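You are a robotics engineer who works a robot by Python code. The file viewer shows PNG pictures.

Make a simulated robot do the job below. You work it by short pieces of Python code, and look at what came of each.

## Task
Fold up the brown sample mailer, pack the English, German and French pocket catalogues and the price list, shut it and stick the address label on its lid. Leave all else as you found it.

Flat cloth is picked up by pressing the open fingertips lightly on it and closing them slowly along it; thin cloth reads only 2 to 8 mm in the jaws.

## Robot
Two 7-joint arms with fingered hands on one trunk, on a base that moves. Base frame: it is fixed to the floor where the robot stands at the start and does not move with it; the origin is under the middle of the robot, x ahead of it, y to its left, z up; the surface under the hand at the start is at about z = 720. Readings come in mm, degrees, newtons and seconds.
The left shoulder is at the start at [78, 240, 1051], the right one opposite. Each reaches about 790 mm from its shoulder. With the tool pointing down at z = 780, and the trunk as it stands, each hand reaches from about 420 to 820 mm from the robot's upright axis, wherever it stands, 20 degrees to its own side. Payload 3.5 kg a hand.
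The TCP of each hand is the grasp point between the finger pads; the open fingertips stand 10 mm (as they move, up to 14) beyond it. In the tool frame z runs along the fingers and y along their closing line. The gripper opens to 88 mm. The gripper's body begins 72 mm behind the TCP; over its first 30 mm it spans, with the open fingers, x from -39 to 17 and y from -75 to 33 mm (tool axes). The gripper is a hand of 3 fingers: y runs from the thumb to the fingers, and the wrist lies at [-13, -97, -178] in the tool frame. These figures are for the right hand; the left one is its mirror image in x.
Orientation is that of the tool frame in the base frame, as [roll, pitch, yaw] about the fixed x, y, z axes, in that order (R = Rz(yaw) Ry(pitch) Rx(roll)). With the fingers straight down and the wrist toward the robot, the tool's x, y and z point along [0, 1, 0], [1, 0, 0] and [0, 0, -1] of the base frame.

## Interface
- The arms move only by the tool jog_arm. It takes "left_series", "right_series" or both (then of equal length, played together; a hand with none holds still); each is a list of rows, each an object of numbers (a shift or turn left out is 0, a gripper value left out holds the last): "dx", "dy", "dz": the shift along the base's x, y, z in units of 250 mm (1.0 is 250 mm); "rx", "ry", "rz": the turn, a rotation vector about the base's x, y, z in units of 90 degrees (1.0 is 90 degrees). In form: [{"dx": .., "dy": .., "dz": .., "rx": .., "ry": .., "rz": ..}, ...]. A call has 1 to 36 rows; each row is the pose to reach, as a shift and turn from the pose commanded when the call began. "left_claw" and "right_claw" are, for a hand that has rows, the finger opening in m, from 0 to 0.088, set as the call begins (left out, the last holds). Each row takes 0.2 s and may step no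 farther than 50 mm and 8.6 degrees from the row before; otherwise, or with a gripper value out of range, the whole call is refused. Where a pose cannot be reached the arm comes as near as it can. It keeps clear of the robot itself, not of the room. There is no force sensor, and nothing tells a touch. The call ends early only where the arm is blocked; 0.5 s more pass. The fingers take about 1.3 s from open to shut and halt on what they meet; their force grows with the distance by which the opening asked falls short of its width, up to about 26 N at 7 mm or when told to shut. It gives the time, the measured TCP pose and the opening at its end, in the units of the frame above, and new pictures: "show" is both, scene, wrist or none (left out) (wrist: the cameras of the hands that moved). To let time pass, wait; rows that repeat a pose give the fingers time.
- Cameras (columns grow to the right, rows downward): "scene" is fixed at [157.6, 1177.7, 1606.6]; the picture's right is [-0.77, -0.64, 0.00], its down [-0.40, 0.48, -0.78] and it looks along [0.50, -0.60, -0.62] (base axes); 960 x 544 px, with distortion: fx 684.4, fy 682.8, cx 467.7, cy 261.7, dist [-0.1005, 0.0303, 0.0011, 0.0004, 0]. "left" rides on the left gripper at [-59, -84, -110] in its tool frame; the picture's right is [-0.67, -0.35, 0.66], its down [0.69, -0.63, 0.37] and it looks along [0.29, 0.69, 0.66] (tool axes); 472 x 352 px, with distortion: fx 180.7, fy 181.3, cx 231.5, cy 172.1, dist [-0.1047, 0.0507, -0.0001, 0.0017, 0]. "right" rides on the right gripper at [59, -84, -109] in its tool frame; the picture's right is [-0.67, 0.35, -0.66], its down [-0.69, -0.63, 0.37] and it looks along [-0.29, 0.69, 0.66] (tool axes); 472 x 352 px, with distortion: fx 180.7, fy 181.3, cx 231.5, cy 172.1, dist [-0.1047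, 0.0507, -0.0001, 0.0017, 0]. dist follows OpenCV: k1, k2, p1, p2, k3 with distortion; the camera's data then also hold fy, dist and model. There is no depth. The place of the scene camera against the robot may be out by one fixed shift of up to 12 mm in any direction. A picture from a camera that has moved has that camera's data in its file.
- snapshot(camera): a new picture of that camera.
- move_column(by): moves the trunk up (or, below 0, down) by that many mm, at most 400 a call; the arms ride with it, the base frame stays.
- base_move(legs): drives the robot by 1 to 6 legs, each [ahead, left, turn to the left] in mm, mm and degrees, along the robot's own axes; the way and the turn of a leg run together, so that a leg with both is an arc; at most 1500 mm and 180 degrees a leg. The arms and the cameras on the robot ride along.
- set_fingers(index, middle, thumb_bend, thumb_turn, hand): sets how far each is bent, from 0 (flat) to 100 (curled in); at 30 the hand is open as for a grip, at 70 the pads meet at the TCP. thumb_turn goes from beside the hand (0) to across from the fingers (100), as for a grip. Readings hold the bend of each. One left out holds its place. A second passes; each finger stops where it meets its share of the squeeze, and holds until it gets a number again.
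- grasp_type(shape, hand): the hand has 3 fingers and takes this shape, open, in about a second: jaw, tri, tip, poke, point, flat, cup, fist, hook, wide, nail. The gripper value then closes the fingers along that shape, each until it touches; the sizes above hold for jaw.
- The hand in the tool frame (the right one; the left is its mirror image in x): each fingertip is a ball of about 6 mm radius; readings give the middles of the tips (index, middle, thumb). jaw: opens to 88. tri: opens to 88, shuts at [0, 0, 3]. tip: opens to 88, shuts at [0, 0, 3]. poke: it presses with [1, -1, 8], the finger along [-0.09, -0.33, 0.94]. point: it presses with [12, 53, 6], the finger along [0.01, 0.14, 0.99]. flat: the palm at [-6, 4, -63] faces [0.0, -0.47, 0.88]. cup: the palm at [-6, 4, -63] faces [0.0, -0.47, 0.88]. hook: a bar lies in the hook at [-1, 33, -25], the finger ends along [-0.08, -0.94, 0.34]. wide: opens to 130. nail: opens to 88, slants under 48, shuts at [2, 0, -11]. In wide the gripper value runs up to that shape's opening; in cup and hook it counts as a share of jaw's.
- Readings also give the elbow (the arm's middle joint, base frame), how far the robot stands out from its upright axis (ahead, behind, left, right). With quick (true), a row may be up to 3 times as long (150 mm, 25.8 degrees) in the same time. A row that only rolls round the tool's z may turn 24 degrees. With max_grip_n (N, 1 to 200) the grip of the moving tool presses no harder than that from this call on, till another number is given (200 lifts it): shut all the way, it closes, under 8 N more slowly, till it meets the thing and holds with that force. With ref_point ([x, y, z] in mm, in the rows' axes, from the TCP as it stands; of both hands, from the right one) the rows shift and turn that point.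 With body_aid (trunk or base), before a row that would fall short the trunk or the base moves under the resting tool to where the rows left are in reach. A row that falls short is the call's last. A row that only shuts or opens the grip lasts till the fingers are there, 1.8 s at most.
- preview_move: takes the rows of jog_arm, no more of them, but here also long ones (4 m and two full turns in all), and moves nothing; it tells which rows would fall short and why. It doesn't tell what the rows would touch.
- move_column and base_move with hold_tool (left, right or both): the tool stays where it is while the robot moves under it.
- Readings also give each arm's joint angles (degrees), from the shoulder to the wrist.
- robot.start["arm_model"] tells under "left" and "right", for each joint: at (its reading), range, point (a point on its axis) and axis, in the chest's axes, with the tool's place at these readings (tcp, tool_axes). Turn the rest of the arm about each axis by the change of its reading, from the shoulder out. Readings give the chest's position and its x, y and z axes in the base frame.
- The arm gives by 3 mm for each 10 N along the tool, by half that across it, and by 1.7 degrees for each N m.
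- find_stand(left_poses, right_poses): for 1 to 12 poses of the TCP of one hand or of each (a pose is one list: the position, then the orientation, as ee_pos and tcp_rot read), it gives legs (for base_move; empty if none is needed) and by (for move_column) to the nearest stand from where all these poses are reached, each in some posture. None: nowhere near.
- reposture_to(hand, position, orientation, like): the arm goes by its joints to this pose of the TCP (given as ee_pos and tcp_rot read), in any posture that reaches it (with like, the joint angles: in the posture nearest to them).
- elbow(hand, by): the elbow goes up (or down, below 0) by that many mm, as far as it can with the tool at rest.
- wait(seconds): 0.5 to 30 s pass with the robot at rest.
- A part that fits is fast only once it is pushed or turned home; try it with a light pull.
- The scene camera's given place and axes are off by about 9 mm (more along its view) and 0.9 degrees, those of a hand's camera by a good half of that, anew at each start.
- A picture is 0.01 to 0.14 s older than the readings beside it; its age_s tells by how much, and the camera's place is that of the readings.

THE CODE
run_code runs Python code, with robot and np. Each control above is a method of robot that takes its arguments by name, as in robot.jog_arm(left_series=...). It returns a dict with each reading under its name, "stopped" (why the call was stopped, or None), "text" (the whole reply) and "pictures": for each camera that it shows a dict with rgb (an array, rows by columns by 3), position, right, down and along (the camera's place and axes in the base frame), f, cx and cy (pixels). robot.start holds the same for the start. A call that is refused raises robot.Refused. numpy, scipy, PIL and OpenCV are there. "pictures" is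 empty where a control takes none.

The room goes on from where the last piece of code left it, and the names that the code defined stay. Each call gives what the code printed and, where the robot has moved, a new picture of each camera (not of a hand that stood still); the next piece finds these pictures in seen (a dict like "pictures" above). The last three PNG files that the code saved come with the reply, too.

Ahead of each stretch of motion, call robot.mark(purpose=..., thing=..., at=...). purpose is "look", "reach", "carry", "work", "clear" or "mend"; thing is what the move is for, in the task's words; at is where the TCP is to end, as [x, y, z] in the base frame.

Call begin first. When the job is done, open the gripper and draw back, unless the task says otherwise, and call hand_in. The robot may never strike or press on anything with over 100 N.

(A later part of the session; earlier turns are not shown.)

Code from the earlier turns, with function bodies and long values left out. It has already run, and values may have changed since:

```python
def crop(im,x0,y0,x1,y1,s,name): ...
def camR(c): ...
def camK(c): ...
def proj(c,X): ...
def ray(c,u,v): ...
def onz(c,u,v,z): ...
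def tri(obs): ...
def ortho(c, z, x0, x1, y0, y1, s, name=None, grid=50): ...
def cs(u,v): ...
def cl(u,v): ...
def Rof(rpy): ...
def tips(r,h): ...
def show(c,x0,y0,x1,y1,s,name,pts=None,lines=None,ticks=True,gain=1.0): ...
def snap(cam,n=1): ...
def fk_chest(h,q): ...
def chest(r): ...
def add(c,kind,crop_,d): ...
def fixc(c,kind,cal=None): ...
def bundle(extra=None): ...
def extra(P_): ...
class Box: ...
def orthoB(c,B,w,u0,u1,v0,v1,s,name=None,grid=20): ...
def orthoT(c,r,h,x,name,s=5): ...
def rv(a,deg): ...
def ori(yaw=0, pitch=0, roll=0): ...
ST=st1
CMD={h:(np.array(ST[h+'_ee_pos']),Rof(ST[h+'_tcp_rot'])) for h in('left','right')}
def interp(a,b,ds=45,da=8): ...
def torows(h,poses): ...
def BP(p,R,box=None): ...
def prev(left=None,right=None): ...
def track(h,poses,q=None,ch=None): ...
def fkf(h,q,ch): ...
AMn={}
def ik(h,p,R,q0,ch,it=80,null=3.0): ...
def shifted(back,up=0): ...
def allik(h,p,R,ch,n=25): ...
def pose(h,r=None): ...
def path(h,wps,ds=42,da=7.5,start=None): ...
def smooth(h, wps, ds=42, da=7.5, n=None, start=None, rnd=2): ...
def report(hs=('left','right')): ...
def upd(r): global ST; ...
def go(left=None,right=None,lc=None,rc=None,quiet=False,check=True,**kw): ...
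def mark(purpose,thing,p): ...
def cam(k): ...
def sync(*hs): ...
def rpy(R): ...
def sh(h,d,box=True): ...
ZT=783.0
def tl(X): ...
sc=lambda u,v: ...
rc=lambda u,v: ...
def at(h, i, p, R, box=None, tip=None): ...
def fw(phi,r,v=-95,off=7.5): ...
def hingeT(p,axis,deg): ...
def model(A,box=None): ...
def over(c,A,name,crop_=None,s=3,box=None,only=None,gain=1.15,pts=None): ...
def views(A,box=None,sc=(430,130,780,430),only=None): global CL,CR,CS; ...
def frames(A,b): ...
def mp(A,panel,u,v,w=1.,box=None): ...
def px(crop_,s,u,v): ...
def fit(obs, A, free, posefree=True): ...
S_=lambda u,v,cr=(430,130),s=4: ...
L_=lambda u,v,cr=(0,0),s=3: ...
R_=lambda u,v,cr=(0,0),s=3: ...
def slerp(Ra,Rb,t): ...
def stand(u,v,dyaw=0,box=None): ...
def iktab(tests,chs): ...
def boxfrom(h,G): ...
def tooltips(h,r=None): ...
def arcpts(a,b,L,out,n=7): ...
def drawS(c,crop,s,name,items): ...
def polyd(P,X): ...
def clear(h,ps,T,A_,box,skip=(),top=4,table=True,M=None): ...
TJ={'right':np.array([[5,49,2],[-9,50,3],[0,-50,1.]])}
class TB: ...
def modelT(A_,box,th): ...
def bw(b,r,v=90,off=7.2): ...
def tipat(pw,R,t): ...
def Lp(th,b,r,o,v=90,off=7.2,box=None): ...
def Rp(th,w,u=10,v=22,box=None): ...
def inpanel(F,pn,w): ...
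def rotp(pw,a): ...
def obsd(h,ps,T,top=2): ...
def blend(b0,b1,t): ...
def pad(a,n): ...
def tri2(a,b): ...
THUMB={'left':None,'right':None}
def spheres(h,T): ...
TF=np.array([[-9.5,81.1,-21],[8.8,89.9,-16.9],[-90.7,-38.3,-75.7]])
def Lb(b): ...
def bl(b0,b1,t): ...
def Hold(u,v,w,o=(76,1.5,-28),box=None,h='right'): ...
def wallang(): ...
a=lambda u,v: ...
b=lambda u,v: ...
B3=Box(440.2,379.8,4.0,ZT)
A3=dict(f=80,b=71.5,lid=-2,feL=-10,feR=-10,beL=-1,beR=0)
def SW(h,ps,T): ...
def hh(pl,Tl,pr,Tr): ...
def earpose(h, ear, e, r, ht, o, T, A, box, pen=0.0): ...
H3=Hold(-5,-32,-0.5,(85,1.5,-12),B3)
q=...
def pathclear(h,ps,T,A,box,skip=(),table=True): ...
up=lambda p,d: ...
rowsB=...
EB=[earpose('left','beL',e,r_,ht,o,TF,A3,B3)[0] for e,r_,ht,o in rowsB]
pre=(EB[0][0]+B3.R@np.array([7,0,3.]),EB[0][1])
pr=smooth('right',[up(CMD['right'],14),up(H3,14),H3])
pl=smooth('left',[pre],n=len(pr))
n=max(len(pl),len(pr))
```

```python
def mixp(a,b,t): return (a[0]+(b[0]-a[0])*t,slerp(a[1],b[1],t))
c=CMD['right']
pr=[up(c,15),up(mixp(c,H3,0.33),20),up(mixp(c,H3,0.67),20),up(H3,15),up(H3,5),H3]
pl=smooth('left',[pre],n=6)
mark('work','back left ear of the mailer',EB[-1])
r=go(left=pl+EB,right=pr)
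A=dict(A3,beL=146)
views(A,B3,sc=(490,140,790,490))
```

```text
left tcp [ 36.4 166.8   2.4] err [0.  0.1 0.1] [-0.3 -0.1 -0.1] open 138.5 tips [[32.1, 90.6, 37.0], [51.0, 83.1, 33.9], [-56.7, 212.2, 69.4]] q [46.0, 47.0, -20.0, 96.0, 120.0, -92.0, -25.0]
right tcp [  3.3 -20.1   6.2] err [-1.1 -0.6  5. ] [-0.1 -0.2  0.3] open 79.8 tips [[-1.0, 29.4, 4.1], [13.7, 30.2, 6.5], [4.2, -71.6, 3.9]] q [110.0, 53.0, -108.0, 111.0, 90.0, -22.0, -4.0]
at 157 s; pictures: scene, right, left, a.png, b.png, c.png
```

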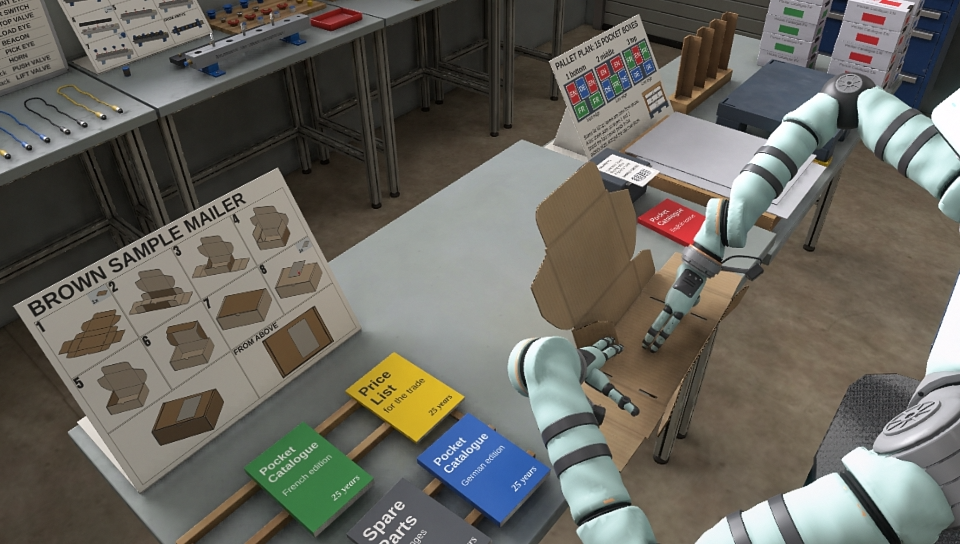

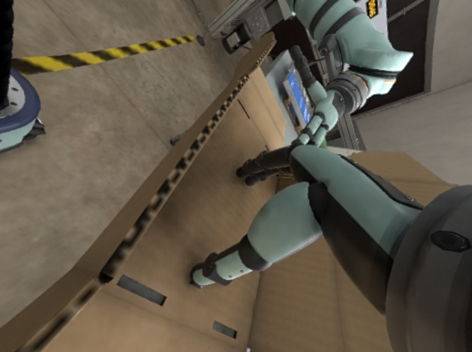

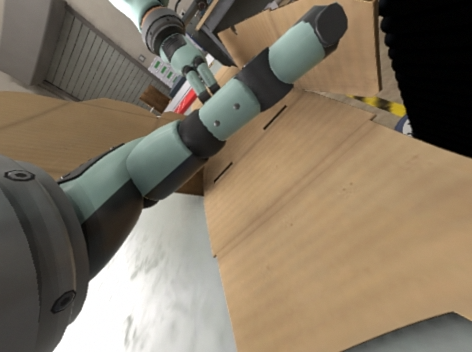

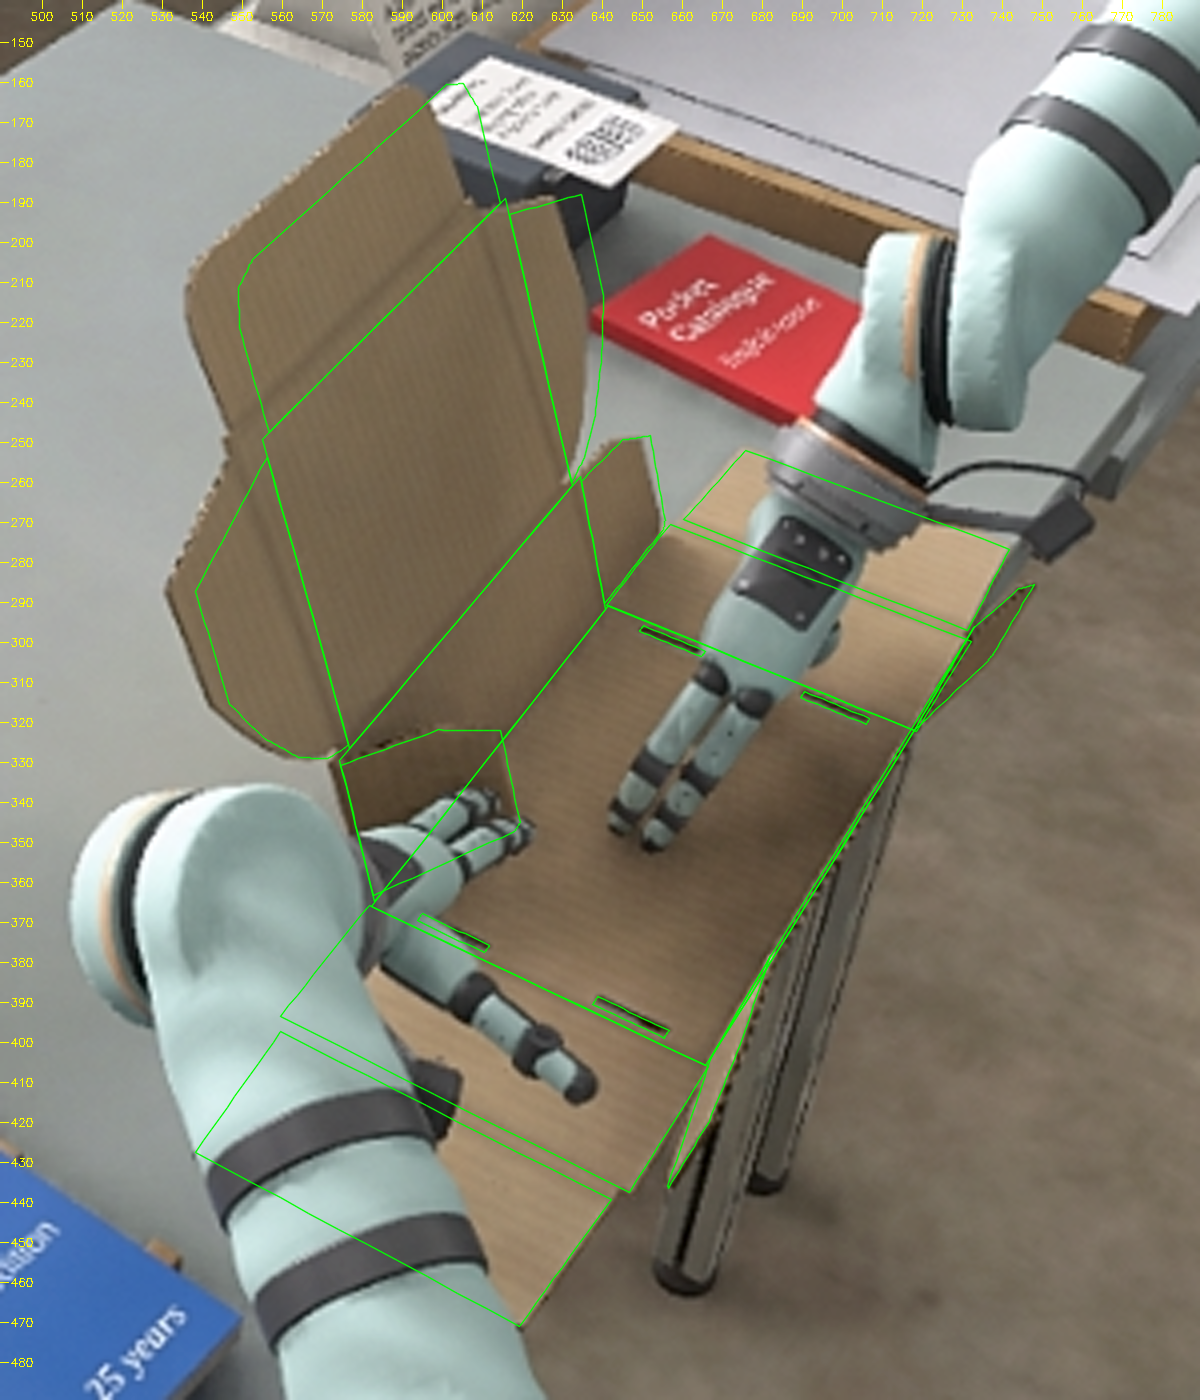

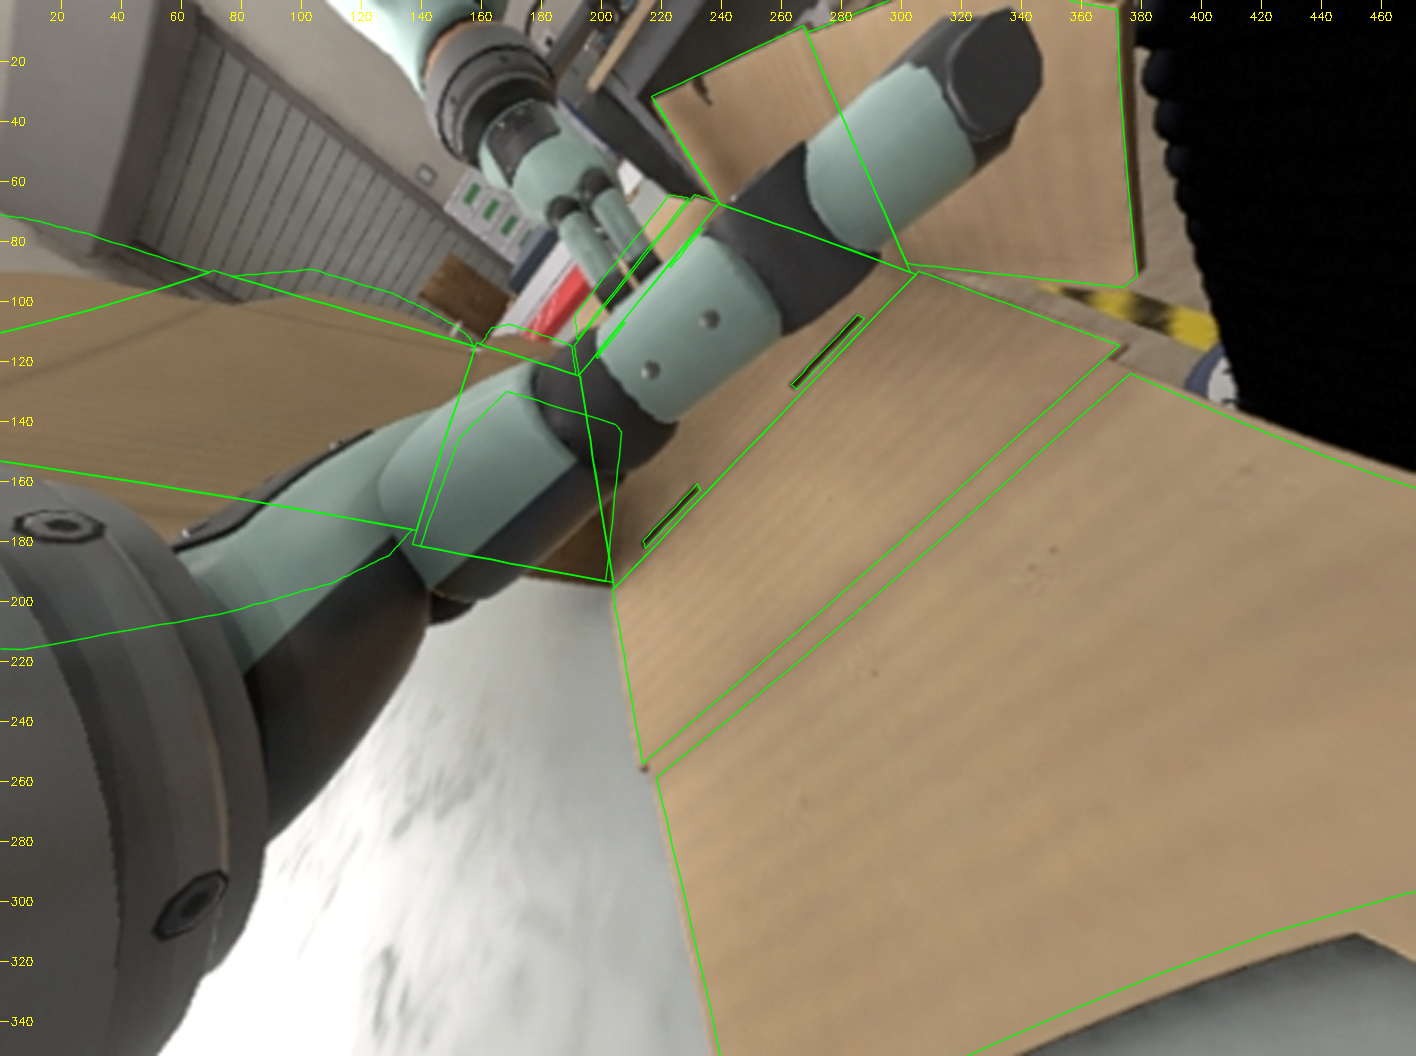

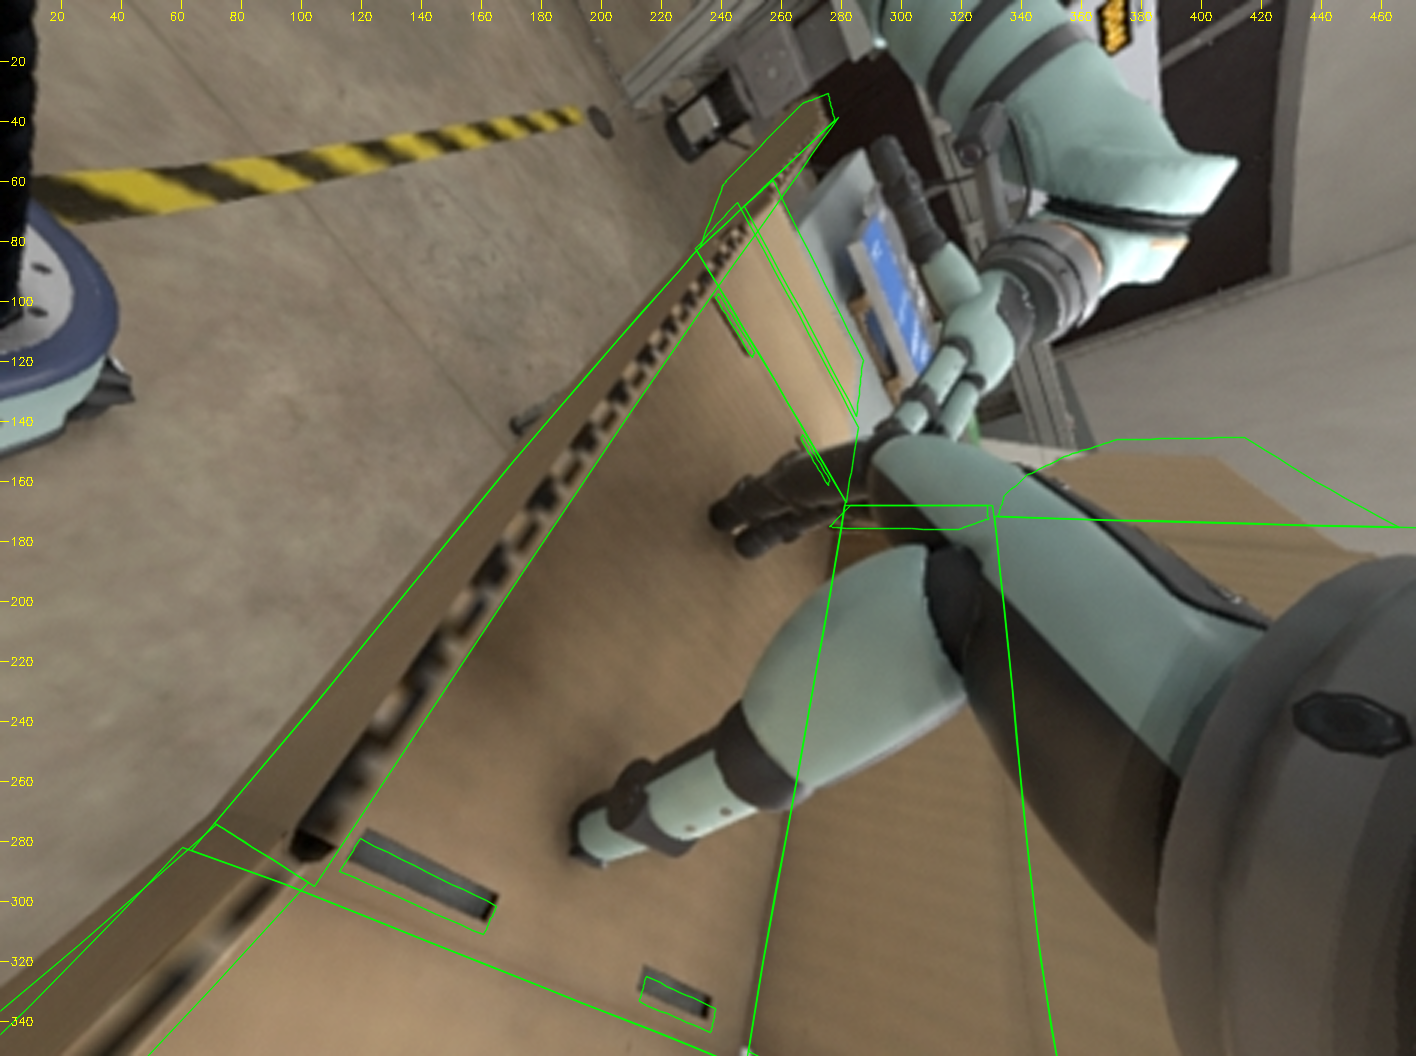

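```python
A4=dict(A3,b=70,beL=82)
rowsF=[(-10,48,28,(-85,10,0)),(15,44,28,(-85,10,0)),(40,43,27,(-85,10,0)),(65,45,26,(-85,10,0)),(88,47,25,(-85,10,0)),(108,50,24,(-85,10,0)),(126,52,23,(-86,10,0)),(141,53,23,(-87,10,0)),(151,53,23,(-88,10,0))]
EF=[earpose('left','feL',e,r_,ht,o,TF,A4,B3)[0] for e,r_,ht,o in rowsF]
Li=lambda p,o,box=B3,t=TF[0]:tipat(box.W(p),box.R@ori(*o),t)
back=[EB[7],EB[6],EB[5],EB[4]]
tr=smooth('left',[Li((12,150,40),(-89,10,0)),Li((-60,203,32),(-87,10,0)),Li((-122,200,28),(-85,10,0)),(EF[0][0]+B3.R@np.array([-7,4,0.]),EF[0][1])],start=EB[4])
print(len(tr),pathclear('left',tr,TF,A4,B3))
print([B3.L(p[0]+p[1]@TF[0]).round().tolist() for p in tr+EF])
ps=back+tr+EF
print(prev(left=ps))
```

```text
6 ((7.4, 'feL', 'mid5'), 5)
[[10.0, 147.0, 40.0], [-20.0, 173.0, 36.0], [-54.0, 194.0, 33.0], [-93.0, 201.0, 30.0], [-122.0, 179.0, 26.0], [-121.0, 158.0, 25.0], [-114.0, 154.0, 25.0], [-90.0, 158.0, 29.0], [-70.0, 154.0, 31.0], [-51.0, 143.0, 34.0], [-39.0, 124.0, 35.0], [-35.0, 103.0, 35.0], [-38.0, 88.0, 33.0], [-43.0, 77.0, 32.0], [-48.0, 71.0, 31.0]]
every row is in reach
left fingertips at the last pose, as now bent (base frame): [[387.0, 449.0, 814.0], [406.0, 441.0, 812.0], [293.0, 566.0, 847.0]]
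at 159 s; pictures: scene
```

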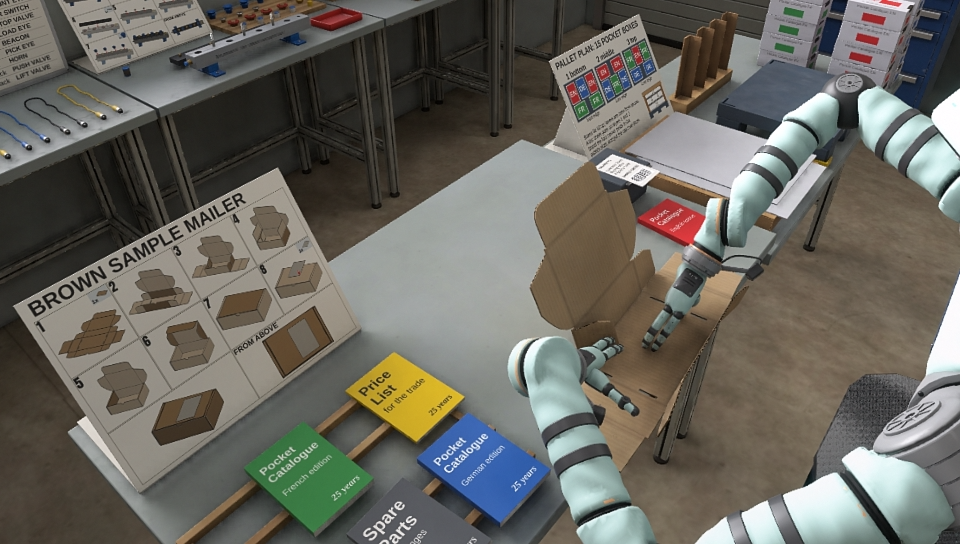

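```python
tr=[Li(p,o) for p,o in (((8,150,40),(-89,10,0)),((-20,178,36),(-88,10,0)),((-56,200,33),(-87,10,0)),((-96,206,30),(-86,10,0)),((-124,192,27),(-85,10,0)),((-126,164,25),(-85,10,0)))]
dense=[mixp(a,b,t) for a,b in zip(tr,tr[1:]) for t in (0,.25,.5,.75)]
print(pathclear('left',dense,TF,A4,B3))
ps=back+tr+EF
mark('work','front left ear of the mailer',EF[-1])
r=go(left=ps)
report(['right'])
A=dict(A4,feL=147)
views(A,B3,sc=(490,140,790,490))
```

```text
((11.2, 'feL', 'mid7'), 15)
left tcp [-44.7 156.6  -3.3] err [-0.5 -0.7  0.2] [-0.1 -0.1 -0. ] open 139.2 tips [[-46.2, 80.2, 31.0], [-27.1, 73.4, 27.9], [-139.4, 198.3, 63.9]] q [34.0, 51.0, -18.0, 116.0, 112.0, -85.0, -17.0]
right tcp [  2.1 -19.    8. ] err [-2.3  0.5  6.8] [ 0.1 -0.  -0.1] open 76.4 tips [[-1.2, 23.9, 4.0], [12.8, 30.9, 8.6], [0.5, -67.7, 4.9]] q [110.0, 53.0, -108.0, 111.0, 91.0, -21.0, -4.0]
at 164 s; pictures: scene, left, a.png, b.png, c.png
```

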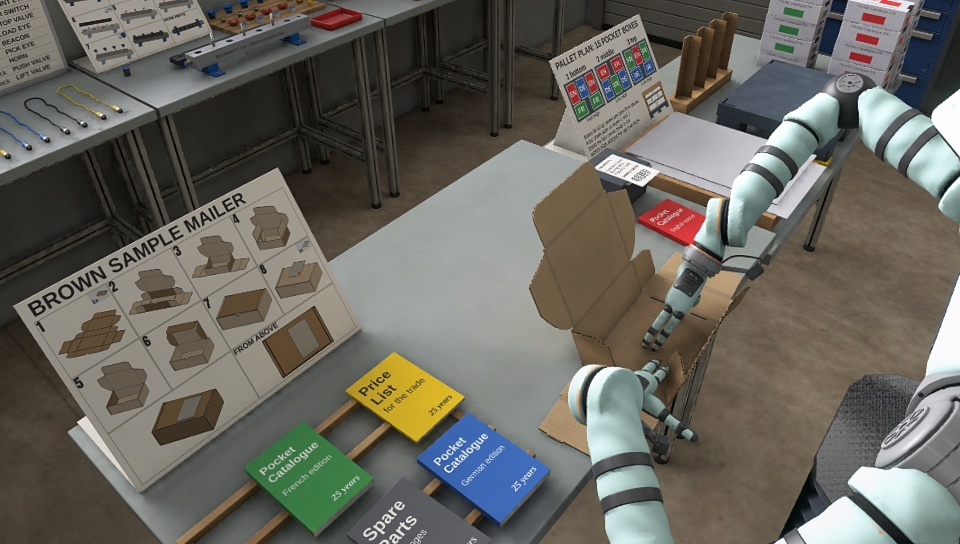

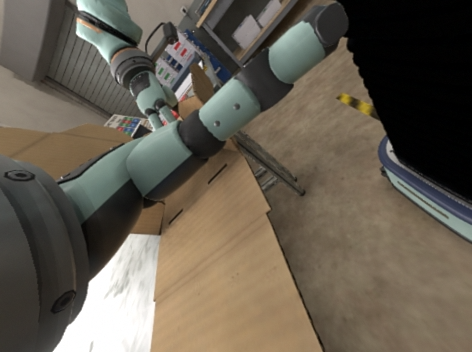

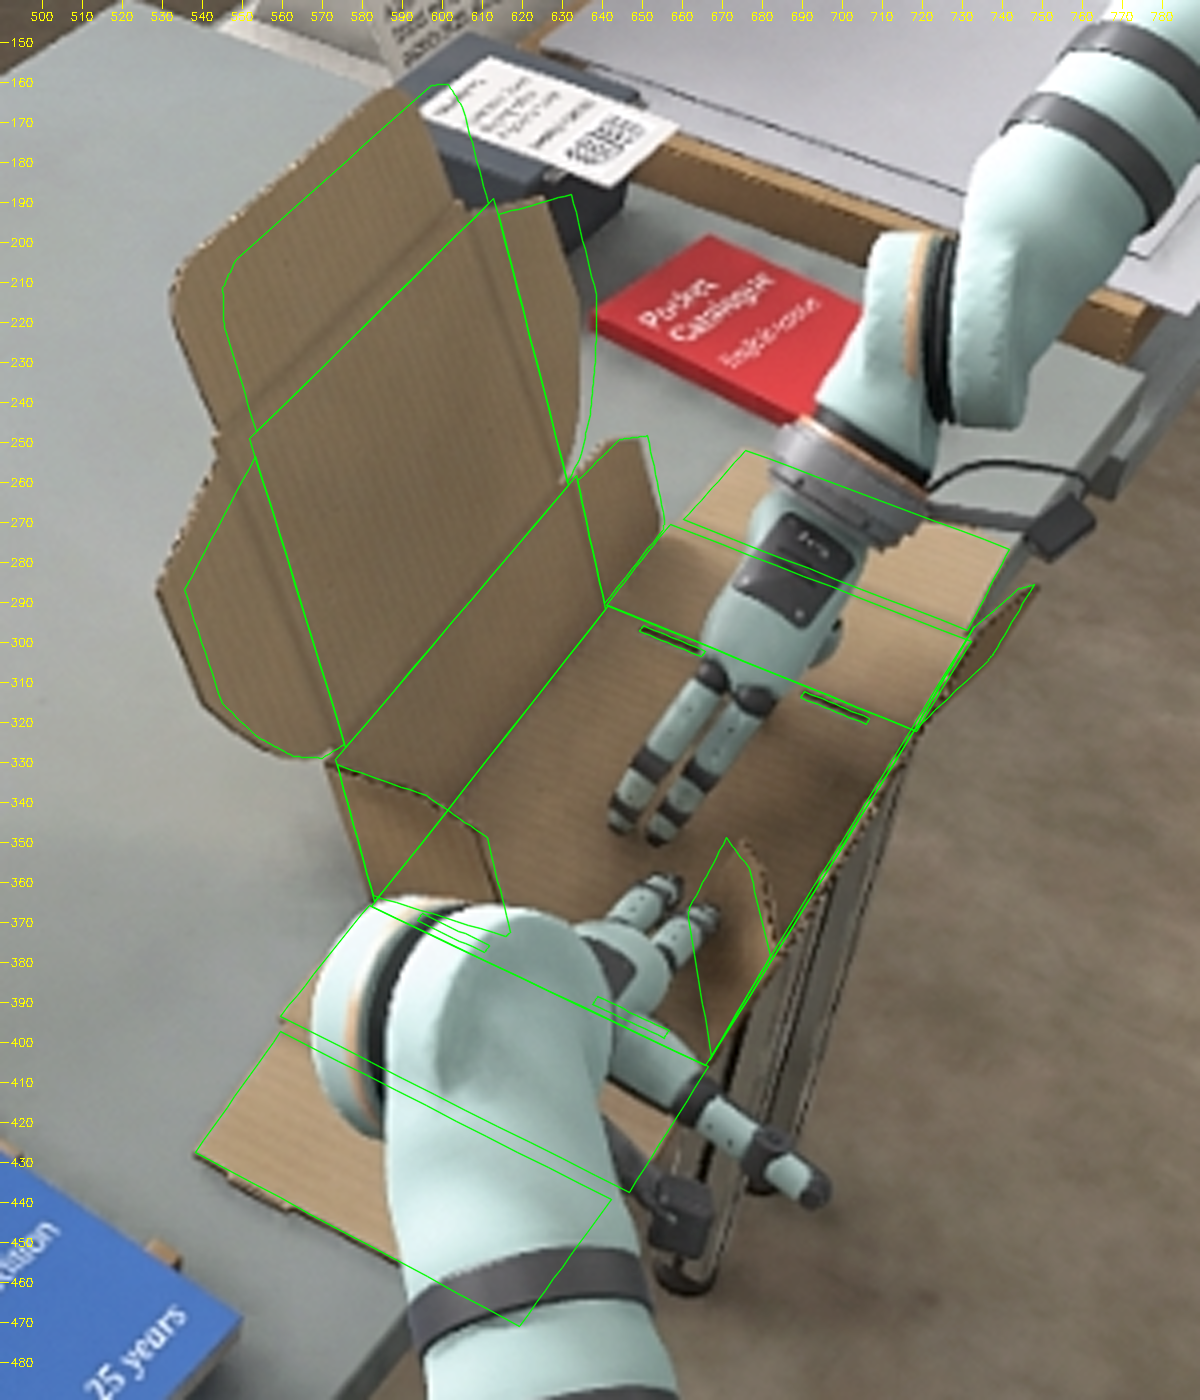

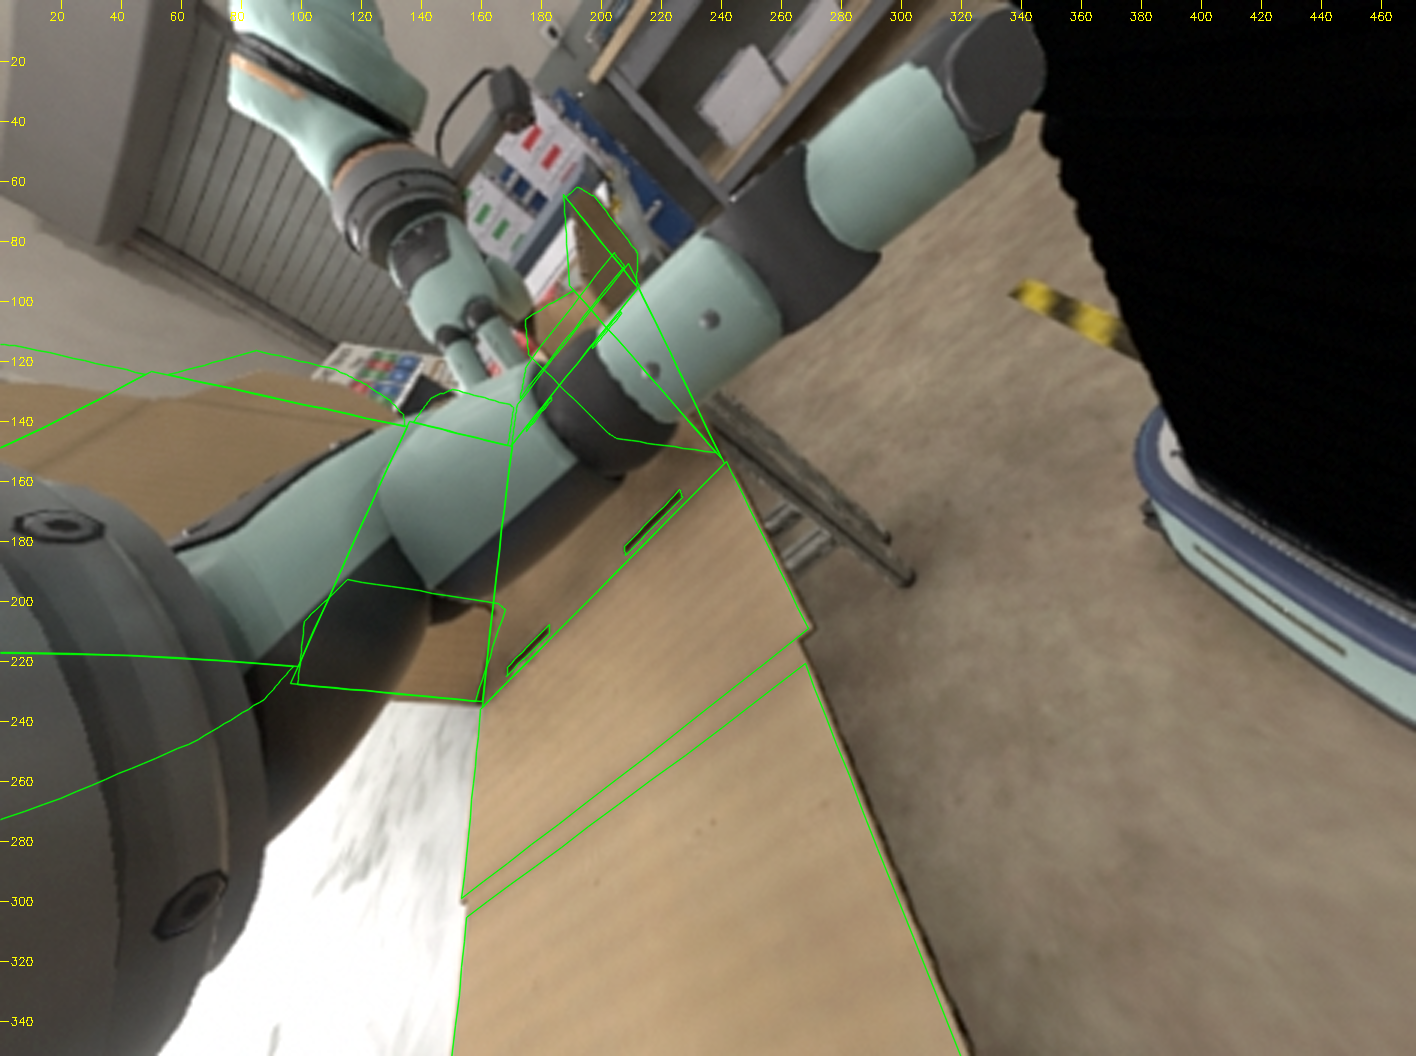

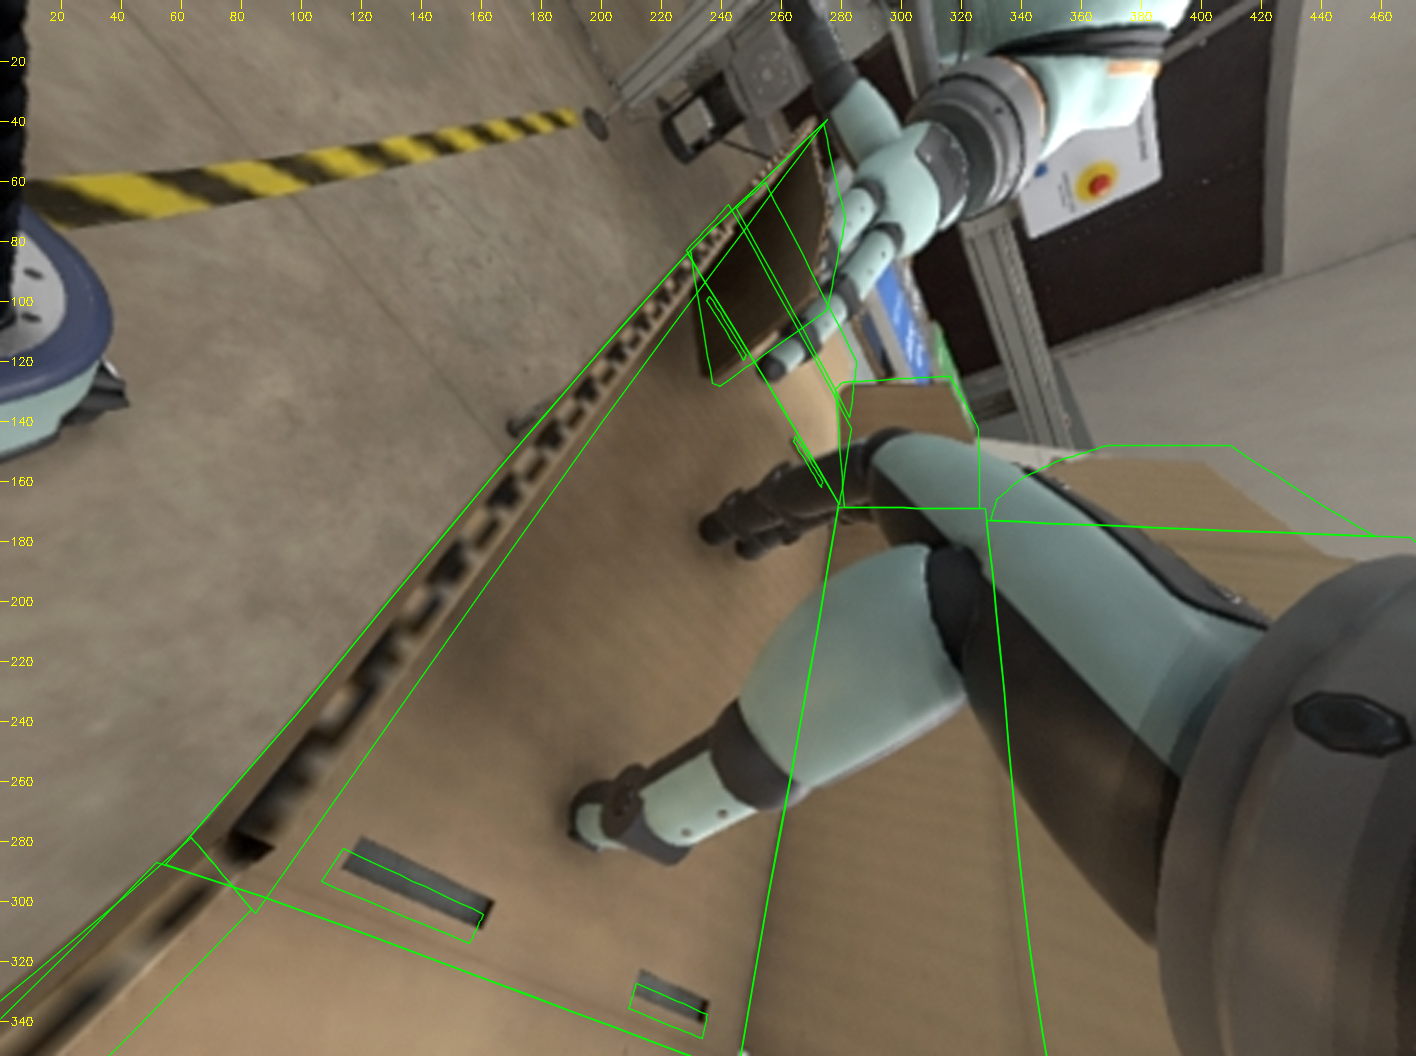

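```python
A5=dict(f=79,b=66,lid=-2,feL=88,beL=81,feR=-10,beR=0)
B4=Box(425.5,380,-0.8,ZT)
def carry(p,b0,b1): return (b1.W(b0.L(p[0])),b1.R@b0.R.T@p[1])
deep=earpose('left','feL',159,53,23,(-89,10,0),TF,A4,B3)[0]
rel=[deep,deep,EF[7],EF[6],EF[5],EF[4]]
PG=BP((38,122,118),ori(-93,0,-10),B4)
tr=smooth('left',[Li((-38,150,50),(-87,8,0)),Li((-10,140,105),(-90,4,-4)),PG],start=EF[4])
print(len(tr),pathclear('left',tr[:2],TF,A5,B3),pathclear('left',tr[2:],TF,A5,B4),clear('left',deep,TF,dict(A5,feL=159),B3,skip=('feL',)))
c=up(CMD['right'],3); d=carry(c,B3,B4)
pr=[CMD['right']]*len(rel)+[c]+[mixp(c,d,t) for t in (0.12,0.35,0.65,0.88,1)]
n=max(len(pr),len(rel)+len(tr)); pl=pad(rel+tr,n); pr=pad(pr,n)
print(min(hh(a,TF,b,TJ['right']) for a,b in zip(pl,pr)))
print(prev(left=pl,right=pr))
```

```text
6 ((17.3, 'feL', 'mid7'), 0) ((24.3, 'beL', 'mid7'), 0) [(16.4, 'f', 'idx7'), (19.9, 'base', 'mid7'), (21.9, 'table', 'mid7'), (40.2, 'oL', 'mid4')]
(36.5, 'mid7', 'idx4')
every row is in reach
left fingertips at the last pose, as now bent (base frame): [[454.0, 422.0, 923.0], [470.0, 412.0, 916.0], [391.0, 546.0, 991.0]]
right fingertips at the last pose, as now bent (base frame): [[419.0, 391.0, 782.0], [435.0, 396.0, 787.0], [414.0, 299.0, 784.0]]
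at 166 s; pictures: scene
```

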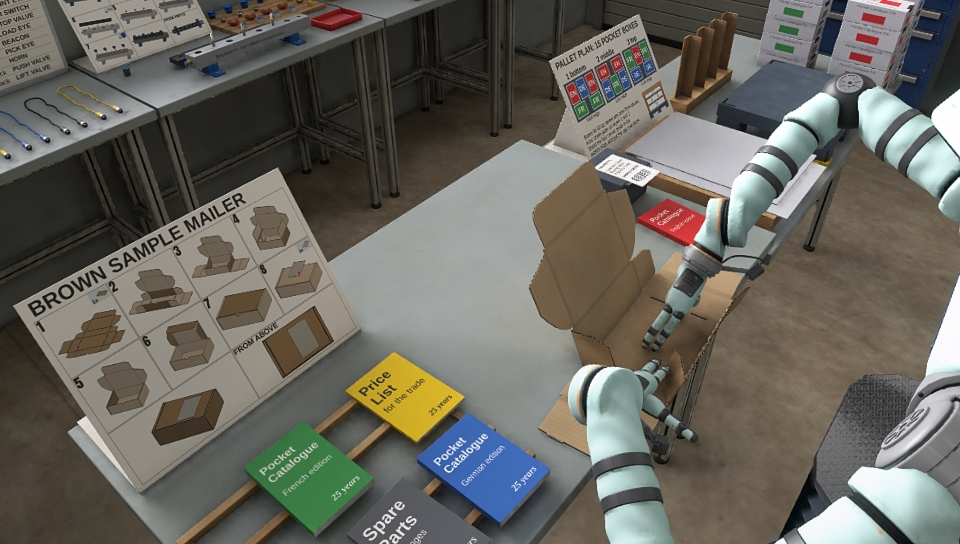

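```python
mark('reach','back left ear of the mailer',PG)
r=go(left=pl,right=pr,quiet=True)
r=upd(robot.grasp_type(shape='jaw',hand='left')); THUMB['left']=None
report()
views(A5,B4,sc=(490,140,790,490))
```

```text
left tcp [ 29.7 133.5 118.3] err [-2.5 -1.   0.3] [-0.  -0.2 -0.2] open 86.4 tips [[21.0, 81.7, 117.4], [33.3, 80.7, 113.7], [23.4, 185.8, 118.5]] q [74.0, 51.0, -36.0, 90.0, 142.0, -110.0, -4.0]
right tcp [-11.4 -18.8   9.3] err [1.5 0.1 5.1] [ 0.6 -0.1 -0.1] open 75.5 tips [[-11.6, 21.4, 4.8], [3.5, 30.0, 10.4], [-15.6, -65.5, 6.1]] q [106.0, 55.0, -103.0, 117.0, 72.0, -27.0, 19.0]
at 171 s; pictures: scene, right, left, a.png, b.png, c.png
```

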